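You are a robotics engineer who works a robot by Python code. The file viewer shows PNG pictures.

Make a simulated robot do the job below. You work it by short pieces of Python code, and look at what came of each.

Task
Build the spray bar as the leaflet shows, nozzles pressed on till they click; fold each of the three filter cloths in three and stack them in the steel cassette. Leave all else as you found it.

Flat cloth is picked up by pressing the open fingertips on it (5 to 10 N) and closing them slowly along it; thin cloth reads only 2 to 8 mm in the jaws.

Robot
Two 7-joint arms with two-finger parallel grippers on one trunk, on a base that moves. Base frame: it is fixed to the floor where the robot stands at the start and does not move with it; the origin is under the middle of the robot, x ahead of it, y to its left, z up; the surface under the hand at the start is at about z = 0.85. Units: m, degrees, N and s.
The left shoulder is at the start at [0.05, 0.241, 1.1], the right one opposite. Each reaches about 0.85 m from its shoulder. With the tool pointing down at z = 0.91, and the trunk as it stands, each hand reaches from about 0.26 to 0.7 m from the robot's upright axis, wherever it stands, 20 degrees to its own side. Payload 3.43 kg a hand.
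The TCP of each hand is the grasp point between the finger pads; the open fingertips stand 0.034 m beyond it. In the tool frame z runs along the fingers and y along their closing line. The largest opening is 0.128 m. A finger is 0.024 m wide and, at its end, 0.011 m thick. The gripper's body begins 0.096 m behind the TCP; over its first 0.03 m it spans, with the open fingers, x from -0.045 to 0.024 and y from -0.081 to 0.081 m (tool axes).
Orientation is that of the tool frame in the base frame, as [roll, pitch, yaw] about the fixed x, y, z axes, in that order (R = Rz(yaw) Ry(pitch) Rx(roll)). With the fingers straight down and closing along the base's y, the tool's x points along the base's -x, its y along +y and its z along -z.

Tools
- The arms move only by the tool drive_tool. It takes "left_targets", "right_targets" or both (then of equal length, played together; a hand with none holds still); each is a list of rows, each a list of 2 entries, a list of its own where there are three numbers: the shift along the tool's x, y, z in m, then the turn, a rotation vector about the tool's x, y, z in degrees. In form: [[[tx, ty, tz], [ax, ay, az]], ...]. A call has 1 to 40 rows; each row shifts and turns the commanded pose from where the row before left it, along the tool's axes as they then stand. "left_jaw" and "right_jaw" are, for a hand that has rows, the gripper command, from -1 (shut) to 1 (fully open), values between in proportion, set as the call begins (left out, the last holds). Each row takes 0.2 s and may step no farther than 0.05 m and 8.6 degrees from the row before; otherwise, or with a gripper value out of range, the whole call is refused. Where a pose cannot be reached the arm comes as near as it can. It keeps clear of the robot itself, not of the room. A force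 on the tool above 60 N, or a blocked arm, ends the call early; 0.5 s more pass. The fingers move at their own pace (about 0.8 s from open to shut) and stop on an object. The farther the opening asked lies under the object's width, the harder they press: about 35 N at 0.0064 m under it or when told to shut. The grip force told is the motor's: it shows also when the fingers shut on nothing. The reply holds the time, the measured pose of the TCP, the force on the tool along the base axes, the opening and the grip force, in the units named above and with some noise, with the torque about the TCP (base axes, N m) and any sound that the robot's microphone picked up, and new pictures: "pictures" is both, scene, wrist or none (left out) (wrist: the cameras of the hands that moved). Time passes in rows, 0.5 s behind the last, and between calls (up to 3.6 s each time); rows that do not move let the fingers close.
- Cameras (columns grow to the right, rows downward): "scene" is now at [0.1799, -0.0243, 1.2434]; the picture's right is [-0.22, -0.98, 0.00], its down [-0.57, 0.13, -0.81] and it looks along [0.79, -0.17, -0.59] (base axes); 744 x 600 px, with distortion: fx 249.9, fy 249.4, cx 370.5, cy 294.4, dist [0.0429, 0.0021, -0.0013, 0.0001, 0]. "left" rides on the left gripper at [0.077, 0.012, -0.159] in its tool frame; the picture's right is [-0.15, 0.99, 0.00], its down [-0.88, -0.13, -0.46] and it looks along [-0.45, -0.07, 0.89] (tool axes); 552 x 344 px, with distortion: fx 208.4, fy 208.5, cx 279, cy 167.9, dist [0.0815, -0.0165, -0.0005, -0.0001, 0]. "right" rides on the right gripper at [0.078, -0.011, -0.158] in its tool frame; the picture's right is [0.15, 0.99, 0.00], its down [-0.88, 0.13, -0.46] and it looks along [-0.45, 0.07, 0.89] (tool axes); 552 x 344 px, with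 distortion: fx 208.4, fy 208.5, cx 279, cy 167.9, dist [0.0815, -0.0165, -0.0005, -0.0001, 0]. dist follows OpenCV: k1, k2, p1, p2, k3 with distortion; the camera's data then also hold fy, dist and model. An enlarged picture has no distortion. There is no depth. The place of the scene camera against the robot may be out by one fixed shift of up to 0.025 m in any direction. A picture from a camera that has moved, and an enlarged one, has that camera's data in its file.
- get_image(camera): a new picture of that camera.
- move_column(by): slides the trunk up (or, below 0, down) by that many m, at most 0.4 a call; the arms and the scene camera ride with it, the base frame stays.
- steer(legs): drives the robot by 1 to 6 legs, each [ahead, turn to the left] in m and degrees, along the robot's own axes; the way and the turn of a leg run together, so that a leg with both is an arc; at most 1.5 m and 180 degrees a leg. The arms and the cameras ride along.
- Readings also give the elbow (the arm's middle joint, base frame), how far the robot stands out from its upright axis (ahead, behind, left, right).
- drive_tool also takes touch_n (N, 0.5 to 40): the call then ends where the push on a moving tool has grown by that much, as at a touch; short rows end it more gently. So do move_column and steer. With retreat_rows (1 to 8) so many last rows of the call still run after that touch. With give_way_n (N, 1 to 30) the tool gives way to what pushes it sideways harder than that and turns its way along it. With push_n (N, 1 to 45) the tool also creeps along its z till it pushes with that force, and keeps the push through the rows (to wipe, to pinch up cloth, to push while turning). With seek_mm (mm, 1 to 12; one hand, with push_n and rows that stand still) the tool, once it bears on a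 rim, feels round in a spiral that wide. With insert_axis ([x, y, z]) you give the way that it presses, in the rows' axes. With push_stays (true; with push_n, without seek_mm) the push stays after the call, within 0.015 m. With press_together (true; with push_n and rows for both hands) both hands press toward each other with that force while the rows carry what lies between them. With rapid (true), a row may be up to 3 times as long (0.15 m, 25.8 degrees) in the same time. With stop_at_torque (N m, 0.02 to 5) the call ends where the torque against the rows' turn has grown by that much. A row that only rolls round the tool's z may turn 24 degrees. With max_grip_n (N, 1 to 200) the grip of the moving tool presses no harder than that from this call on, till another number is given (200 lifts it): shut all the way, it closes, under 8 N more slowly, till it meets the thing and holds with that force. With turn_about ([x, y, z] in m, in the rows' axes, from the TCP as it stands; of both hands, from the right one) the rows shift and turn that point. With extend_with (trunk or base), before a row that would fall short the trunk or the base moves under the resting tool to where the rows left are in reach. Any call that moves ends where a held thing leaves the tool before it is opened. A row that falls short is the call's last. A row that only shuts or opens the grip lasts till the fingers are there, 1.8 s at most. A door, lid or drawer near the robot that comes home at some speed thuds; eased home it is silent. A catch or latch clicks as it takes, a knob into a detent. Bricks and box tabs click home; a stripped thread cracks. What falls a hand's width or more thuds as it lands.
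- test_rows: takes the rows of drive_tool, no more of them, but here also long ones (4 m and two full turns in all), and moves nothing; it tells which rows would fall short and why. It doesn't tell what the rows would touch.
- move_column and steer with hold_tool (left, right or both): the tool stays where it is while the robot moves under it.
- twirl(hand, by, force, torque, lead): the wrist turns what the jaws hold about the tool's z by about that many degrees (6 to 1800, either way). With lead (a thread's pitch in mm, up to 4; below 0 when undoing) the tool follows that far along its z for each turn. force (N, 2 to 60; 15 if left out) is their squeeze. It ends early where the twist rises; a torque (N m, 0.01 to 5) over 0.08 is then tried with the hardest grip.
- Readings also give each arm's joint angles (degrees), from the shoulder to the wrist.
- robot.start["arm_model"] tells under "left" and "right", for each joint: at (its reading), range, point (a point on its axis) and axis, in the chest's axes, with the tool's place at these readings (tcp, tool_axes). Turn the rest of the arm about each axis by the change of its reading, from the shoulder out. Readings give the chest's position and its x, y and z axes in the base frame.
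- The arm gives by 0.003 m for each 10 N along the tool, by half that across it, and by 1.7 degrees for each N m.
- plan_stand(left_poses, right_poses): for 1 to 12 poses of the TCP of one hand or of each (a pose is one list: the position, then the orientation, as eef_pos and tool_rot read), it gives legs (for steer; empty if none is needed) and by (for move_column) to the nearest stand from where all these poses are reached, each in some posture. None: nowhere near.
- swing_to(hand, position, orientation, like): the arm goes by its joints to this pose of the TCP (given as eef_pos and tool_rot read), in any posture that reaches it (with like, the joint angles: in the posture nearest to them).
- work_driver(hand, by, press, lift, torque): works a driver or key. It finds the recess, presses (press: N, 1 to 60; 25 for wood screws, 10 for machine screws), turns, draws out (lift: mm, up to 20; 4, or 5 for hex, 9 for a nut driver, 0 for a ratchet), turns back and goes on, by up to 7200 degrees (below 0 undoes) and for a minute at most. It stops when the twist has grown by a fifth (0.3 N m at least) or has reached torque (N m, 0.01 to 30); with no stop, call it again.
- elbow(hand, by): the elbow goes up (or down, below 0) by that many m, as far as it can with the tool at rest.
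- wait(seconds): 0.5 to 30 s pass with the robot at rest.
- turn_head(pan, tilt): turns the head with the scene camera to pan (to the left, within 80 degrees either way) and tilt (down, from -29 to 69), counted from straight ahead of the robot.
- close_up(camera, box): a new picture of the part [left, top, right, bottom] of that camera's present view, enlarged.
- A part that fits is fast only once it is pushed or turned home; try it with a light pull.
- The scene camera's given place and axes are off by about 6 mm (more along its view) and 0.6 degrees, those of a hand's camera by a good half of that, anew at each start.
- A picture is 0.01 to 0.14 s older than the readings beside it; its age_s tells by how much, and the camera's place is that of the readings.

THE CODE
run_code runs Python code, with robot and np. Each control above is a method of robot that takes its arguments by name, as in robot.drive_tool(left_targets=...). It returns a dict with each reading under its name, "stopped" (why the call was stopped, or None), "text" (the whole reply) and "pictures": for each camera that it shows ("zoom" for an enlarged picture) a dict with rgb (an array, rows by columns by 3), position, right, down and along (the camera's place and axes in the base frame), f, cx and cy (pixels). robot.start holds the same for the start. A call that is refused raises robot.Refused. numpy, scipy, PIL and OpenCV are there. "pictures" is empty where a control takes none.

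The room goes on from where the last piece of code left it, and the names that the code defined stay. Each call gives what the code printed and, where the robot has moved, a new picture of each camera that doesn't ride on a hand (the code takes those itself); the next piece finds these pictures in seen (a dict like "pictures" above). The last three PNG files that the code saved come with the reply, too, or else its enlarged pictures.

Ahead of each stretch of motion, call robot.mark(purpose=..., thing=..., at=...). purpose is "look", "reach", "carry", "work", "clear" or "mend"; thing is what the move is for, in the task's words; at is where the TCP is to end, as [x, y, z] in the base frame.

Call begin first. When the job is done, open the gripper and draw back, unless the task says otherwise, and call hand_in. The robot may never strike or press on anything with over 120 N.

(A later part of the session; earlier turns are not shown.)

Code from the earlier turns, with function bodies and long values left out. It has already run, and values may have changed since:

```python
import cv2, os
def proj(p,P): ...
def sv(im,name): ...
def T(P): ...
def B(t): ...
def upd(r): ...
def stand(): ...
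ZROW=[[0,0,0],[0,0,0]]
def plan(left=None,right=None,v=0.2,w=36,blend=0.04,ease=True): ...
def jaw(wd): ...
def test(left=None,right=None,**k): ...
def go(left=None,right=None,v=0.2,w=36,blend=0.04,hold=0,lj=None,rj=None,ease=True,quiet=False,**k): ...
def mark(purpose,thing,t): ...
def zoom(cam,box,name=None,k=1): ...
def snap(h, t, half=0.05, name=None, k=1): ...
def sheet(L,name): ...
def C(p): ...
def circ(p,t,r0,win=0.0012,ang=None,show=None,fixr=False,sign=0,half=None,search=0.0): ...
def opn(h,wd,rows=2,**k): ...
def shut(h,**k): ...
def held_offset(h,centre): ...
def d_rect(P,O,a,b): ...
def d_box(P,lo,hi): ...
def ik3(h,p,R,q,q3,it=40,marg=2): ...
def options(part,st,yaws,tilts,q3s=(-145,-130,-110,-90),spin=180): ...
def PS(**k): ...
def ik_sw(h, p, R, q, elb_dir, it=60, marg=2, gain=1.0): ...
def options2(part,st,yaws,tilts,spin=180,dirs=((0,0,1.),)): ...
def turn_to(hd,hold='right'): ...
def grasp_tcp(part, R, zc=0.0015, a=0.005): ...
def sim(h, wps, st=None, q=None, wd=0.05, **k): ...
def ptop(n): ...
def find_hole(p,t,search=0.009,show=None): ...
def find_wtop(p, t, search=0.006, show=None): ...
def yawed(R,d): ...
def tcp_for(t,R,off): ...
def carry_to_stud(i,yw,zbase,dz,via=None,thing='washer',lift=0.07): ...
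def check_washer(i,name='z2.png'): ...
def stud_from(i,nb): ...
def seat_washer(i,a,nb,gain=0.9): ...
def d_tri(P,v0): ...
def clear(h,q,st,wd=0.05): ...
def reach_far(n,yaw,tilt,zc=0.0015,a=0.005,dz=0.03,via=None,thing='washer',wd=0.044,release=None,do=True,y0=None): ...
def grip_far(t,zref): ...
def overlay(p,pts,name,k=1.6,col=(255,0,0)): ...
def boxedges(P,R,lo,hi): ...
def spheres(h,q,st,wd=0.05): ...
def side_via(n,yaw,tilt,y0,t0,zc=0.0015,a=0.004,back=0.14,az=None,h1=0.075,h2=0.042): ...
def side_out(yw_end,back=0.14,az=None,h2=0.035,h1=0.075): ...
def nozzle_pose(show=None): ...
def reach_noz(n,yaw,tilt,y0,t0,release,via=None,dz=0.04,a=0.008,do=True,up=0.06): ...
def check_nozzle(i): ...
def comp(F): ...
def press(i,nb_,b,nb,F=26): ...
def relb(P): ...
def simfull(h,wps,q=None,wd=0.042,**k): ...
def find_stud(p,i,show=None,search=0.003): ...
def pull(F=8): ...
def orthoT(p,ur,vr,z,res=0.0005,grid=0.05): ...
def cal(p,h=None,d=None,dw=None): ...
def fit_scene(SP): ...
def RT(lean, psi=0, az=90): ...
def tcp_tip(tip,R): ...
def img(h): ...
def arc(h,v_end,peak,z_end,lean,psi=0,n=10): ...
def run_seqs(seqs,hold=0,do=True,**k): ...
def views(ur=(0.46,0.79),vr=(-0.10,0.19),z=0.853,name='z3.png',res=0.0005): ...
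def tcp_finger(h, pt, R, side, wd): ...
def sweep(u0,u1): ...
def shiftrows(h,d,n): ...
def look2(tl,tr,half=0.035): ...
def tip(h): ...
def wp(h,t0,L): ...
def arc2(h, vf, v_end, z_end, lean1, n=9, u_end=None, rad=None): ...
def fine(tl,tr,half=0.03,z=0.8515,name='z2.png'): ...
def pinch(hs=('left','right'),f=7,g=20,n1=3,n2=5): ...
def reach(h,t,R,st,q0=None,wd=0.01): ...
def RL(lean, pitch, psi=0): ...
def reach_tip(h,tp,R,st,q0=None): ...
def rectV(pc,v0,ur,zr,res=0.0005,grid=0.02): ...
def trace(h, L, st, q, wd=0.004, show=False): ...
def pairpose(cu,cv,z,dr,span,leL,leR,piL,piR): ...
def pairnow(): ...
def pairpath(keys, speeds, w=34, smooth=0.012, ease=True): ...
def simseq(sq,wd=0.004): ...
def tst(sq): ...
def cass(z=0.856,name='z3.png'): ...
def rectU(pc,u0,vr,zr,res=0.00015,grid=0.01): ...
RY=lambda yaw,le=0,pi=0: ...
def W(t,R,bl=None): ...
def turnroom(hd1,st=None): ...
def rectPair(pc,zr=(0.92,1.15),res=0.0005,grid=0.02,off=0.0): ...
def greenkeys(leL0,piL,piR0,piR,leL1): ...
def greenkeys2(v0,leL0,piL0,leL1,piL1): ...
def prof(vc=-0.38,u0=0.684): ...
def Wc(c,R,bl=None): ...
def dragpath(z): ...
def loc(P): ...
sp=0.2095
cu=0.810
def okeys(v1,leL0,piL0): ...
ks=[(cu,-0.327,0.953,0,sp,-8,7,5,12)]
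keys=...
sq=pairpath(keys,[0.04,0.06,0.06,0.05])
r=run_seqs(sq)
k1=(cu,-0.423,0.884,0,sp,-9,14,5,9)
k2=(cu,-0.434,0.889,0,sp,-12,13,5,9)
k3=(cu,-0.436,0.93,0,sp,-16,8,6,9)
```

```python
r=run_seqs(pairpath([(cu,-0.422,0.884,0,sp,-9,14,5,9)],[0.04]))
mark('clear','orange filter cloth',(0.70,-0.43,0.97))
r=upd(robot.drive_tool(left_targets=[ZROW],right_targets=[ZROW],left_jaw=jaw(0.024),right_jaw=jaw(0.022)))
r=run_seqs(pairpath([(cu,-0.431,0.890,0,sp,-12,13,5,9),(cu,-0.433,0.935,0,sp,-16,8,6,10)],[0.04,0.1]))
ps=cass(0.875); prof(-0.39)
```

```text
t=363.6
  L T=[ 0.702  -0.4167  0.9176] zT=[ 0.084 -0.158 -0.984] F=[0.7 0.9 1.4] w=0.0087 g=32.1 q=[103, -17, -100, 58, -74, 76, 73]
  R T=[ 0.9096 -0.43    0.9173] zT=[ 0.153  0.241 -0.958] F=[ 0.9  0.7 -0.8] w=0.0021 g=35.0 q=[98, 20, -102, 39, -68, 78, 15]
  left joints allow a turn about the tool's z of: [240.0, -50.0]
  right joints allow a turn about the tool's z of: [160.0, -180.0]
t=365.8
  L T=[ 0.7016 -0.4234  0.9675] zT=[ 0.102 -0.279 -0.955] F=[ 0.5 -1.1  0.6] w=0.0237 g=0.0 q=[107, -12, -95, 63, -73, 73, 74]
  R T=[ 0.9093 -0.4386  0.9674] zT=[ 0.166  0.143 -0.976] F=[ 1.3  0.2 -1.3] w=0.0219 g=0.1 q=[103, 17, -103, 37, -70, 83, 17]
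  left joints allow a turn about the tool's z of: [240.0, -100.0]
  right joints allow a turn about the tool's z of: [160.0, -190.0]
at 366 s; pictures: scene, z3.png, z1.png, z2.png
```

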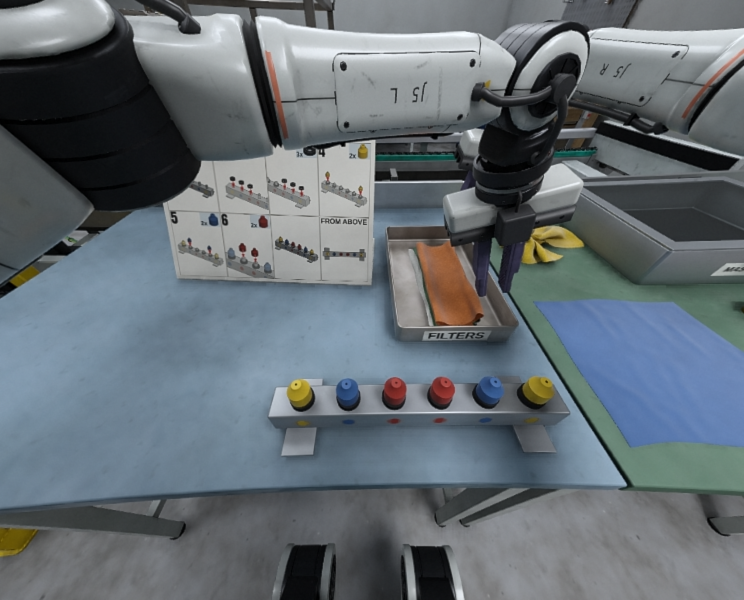

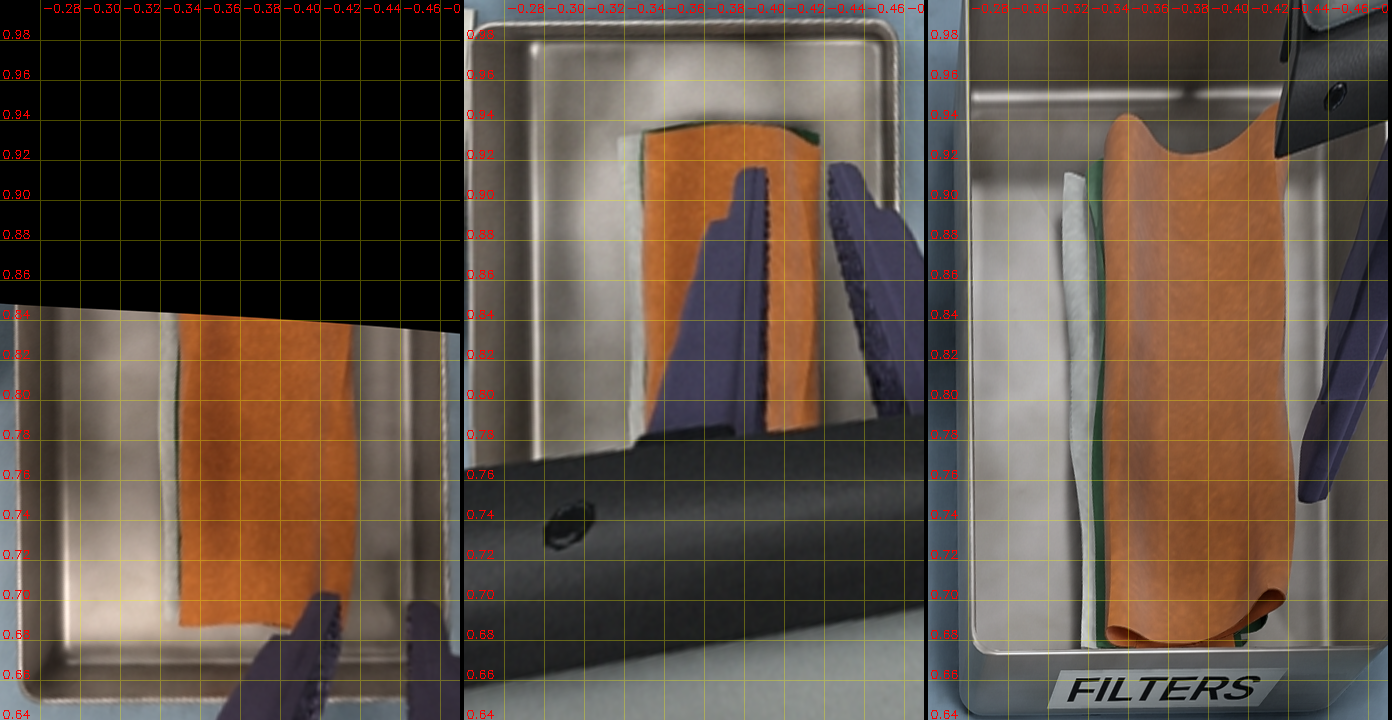

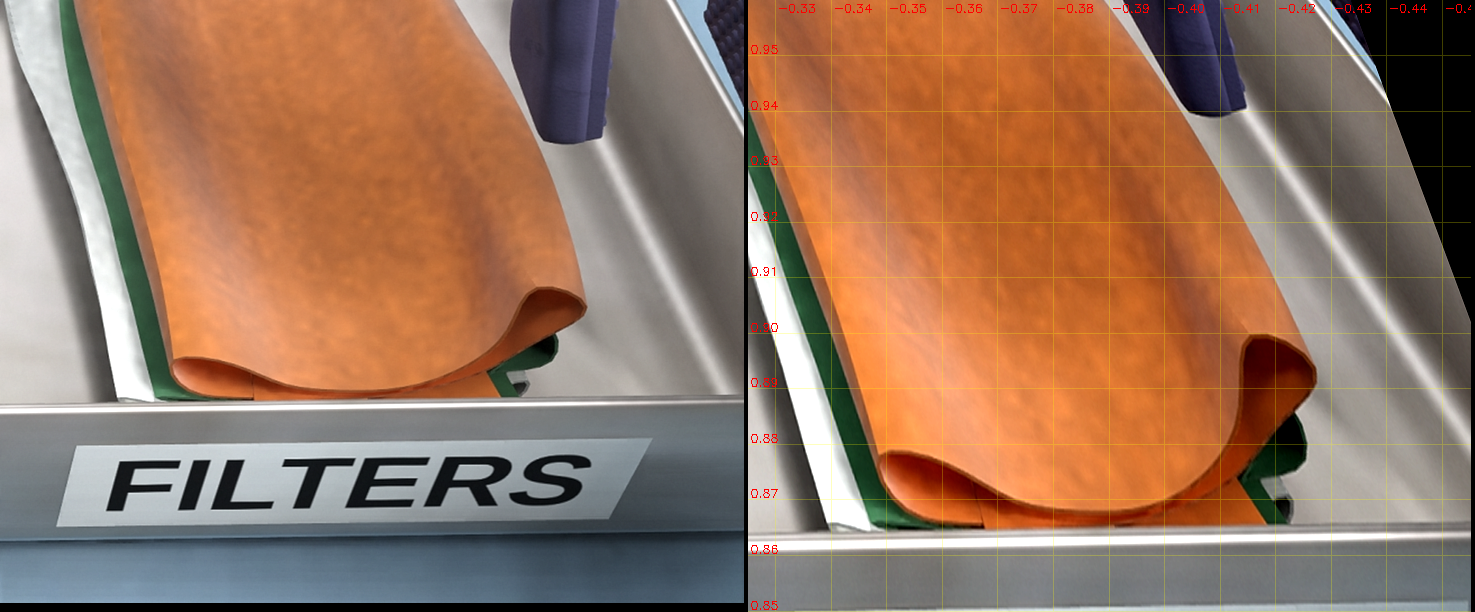

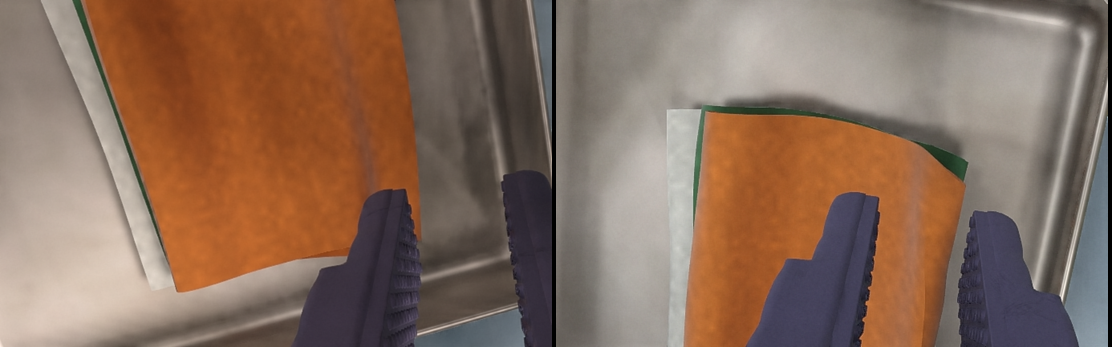

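```python
tl,tr=tip('left'),tip('right')
L_=[W(tl+[-0.01,0.05,0.06],RL(-12,5),0.04),W((0.53,-0.04,1.04),RY(-15))]
R_=[W(tr+[-0.03,-0.01,0.06],RL(5,10),0.04),W((0.62,-0.53,1.04),RY(-15))]
rr=test(L_,R_,v=0.2); simseq(plan(L_,R_,v=0.2),0.128)
if 'every row' in rr['text']:
    mark('clear','filter cloths',R_[-1][0])
    r=go(left=L_,right=R_,v=0.2,lj=0.128,rj=0.128)
    a=snap('scene',(0.80,-0.38,0.87),0.13,'z1.png'); b=snap('scene',(0.54,-0.29,0.91),0.17,'z2.png')
    sheet([img('left')['rgb'],img('right')['rgb']],'z3.png')
```

```text
every row is in reach
left rows 13 room to leaflet (0.161, 'finger', [0.699, -0.412, 0.983]) err 0.0000 [124, 51, -82, 125, -51, 105, 66]
right rows 13 room to leaflet (0.112, 'finger', [0.903, -0.44, 0.98]) err 0.0001 [134, 59, -105, 106, -62, 106, 62]
t=368.9
  L T=[ 0.5294 -0.0399  1.0748] zT=[ 0.002 -0.    -1.   ] F=[-0.9 -2.  -0.6] w=0.1281 g=0.0 q=[126, 52, -83, 125, -51, 104, 66]
  R T=[ 0.6199 -0.5293  1.0733] zT=[ 0.003  0.005 -1.   ] F=[ 1.9 -0.3  0.2] w=0.1275 g=0.1 q=[134, 60, -106, 107, -62, 105, 62]
  left joints allow a turn about the tool's z of: [240.0, -130.0]
  right joints allow a turn about the tool's z of: [120.0, -230.0]
at 369 s; pictures: scene, z1.png, z2.png, z3.png
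```

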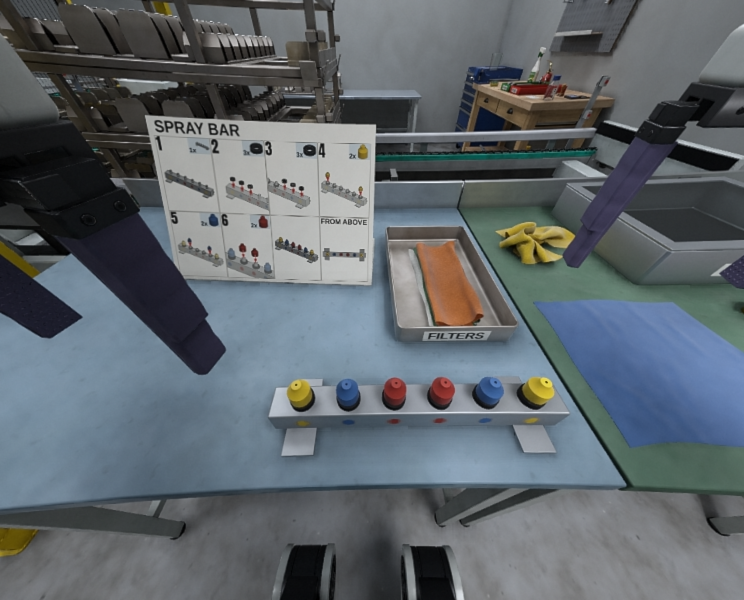

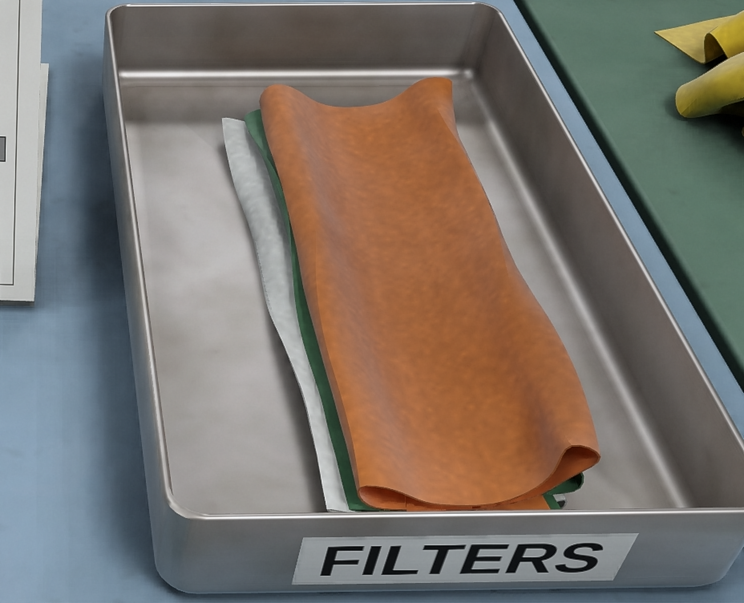

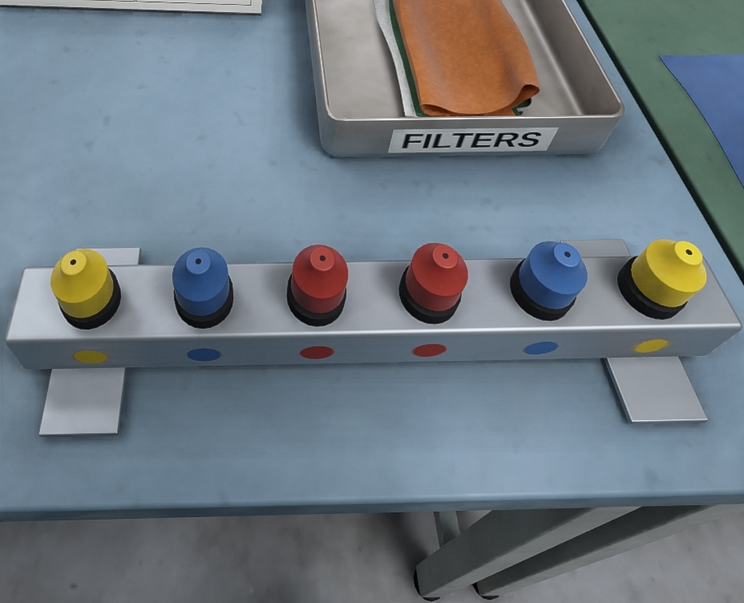

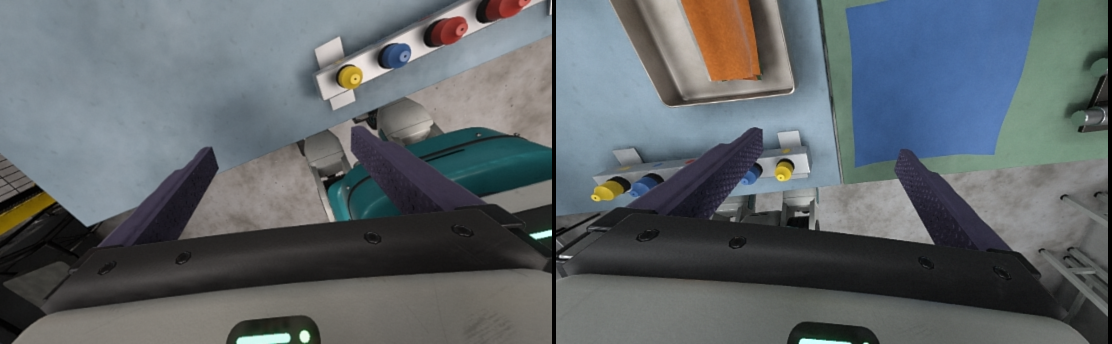

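```python
a=zoom('scene',[265,205,380,290],'z1.png')
p=C(img('scene'))
im=np.ascontiguousarray(p['rgb']).copy()
for t in [(0.812,-0.238,0.851),(0.828,0.185,0.851),(0.963,-0.243,1.114),(0.979,0.18,1.114),(0.665,-0.28,0.897),(0.665,-0.476,0.897),(0.98,-0.28,0.897),(0.98,-0.476,0.897)]:
    uv=proj(p,B(t))[0]; cv2.circle(im,(int(round(uv[0])),int(round(uv[1]))),3,(255,0,0),1)
sv(im,'z2.png')
```

```text
at 369 s; pictures: z1.png, z2.png
```

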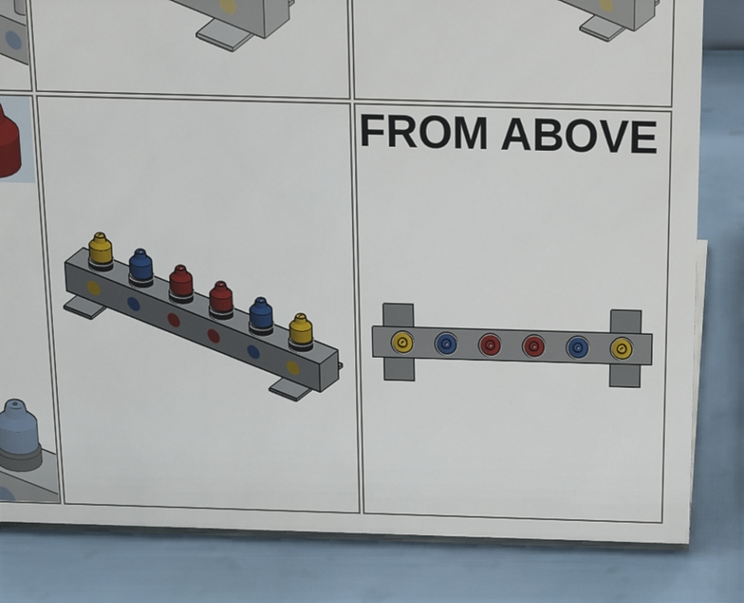

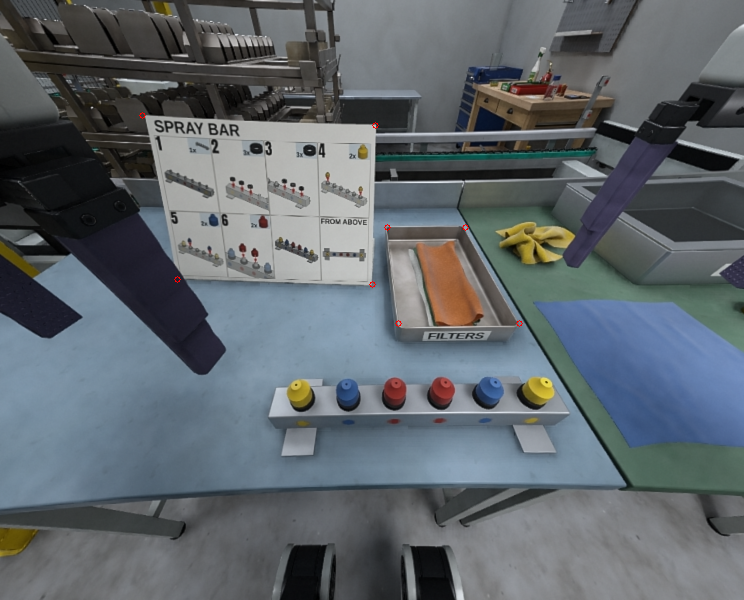

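Request:
hand_in()

```text
Handed in.
```

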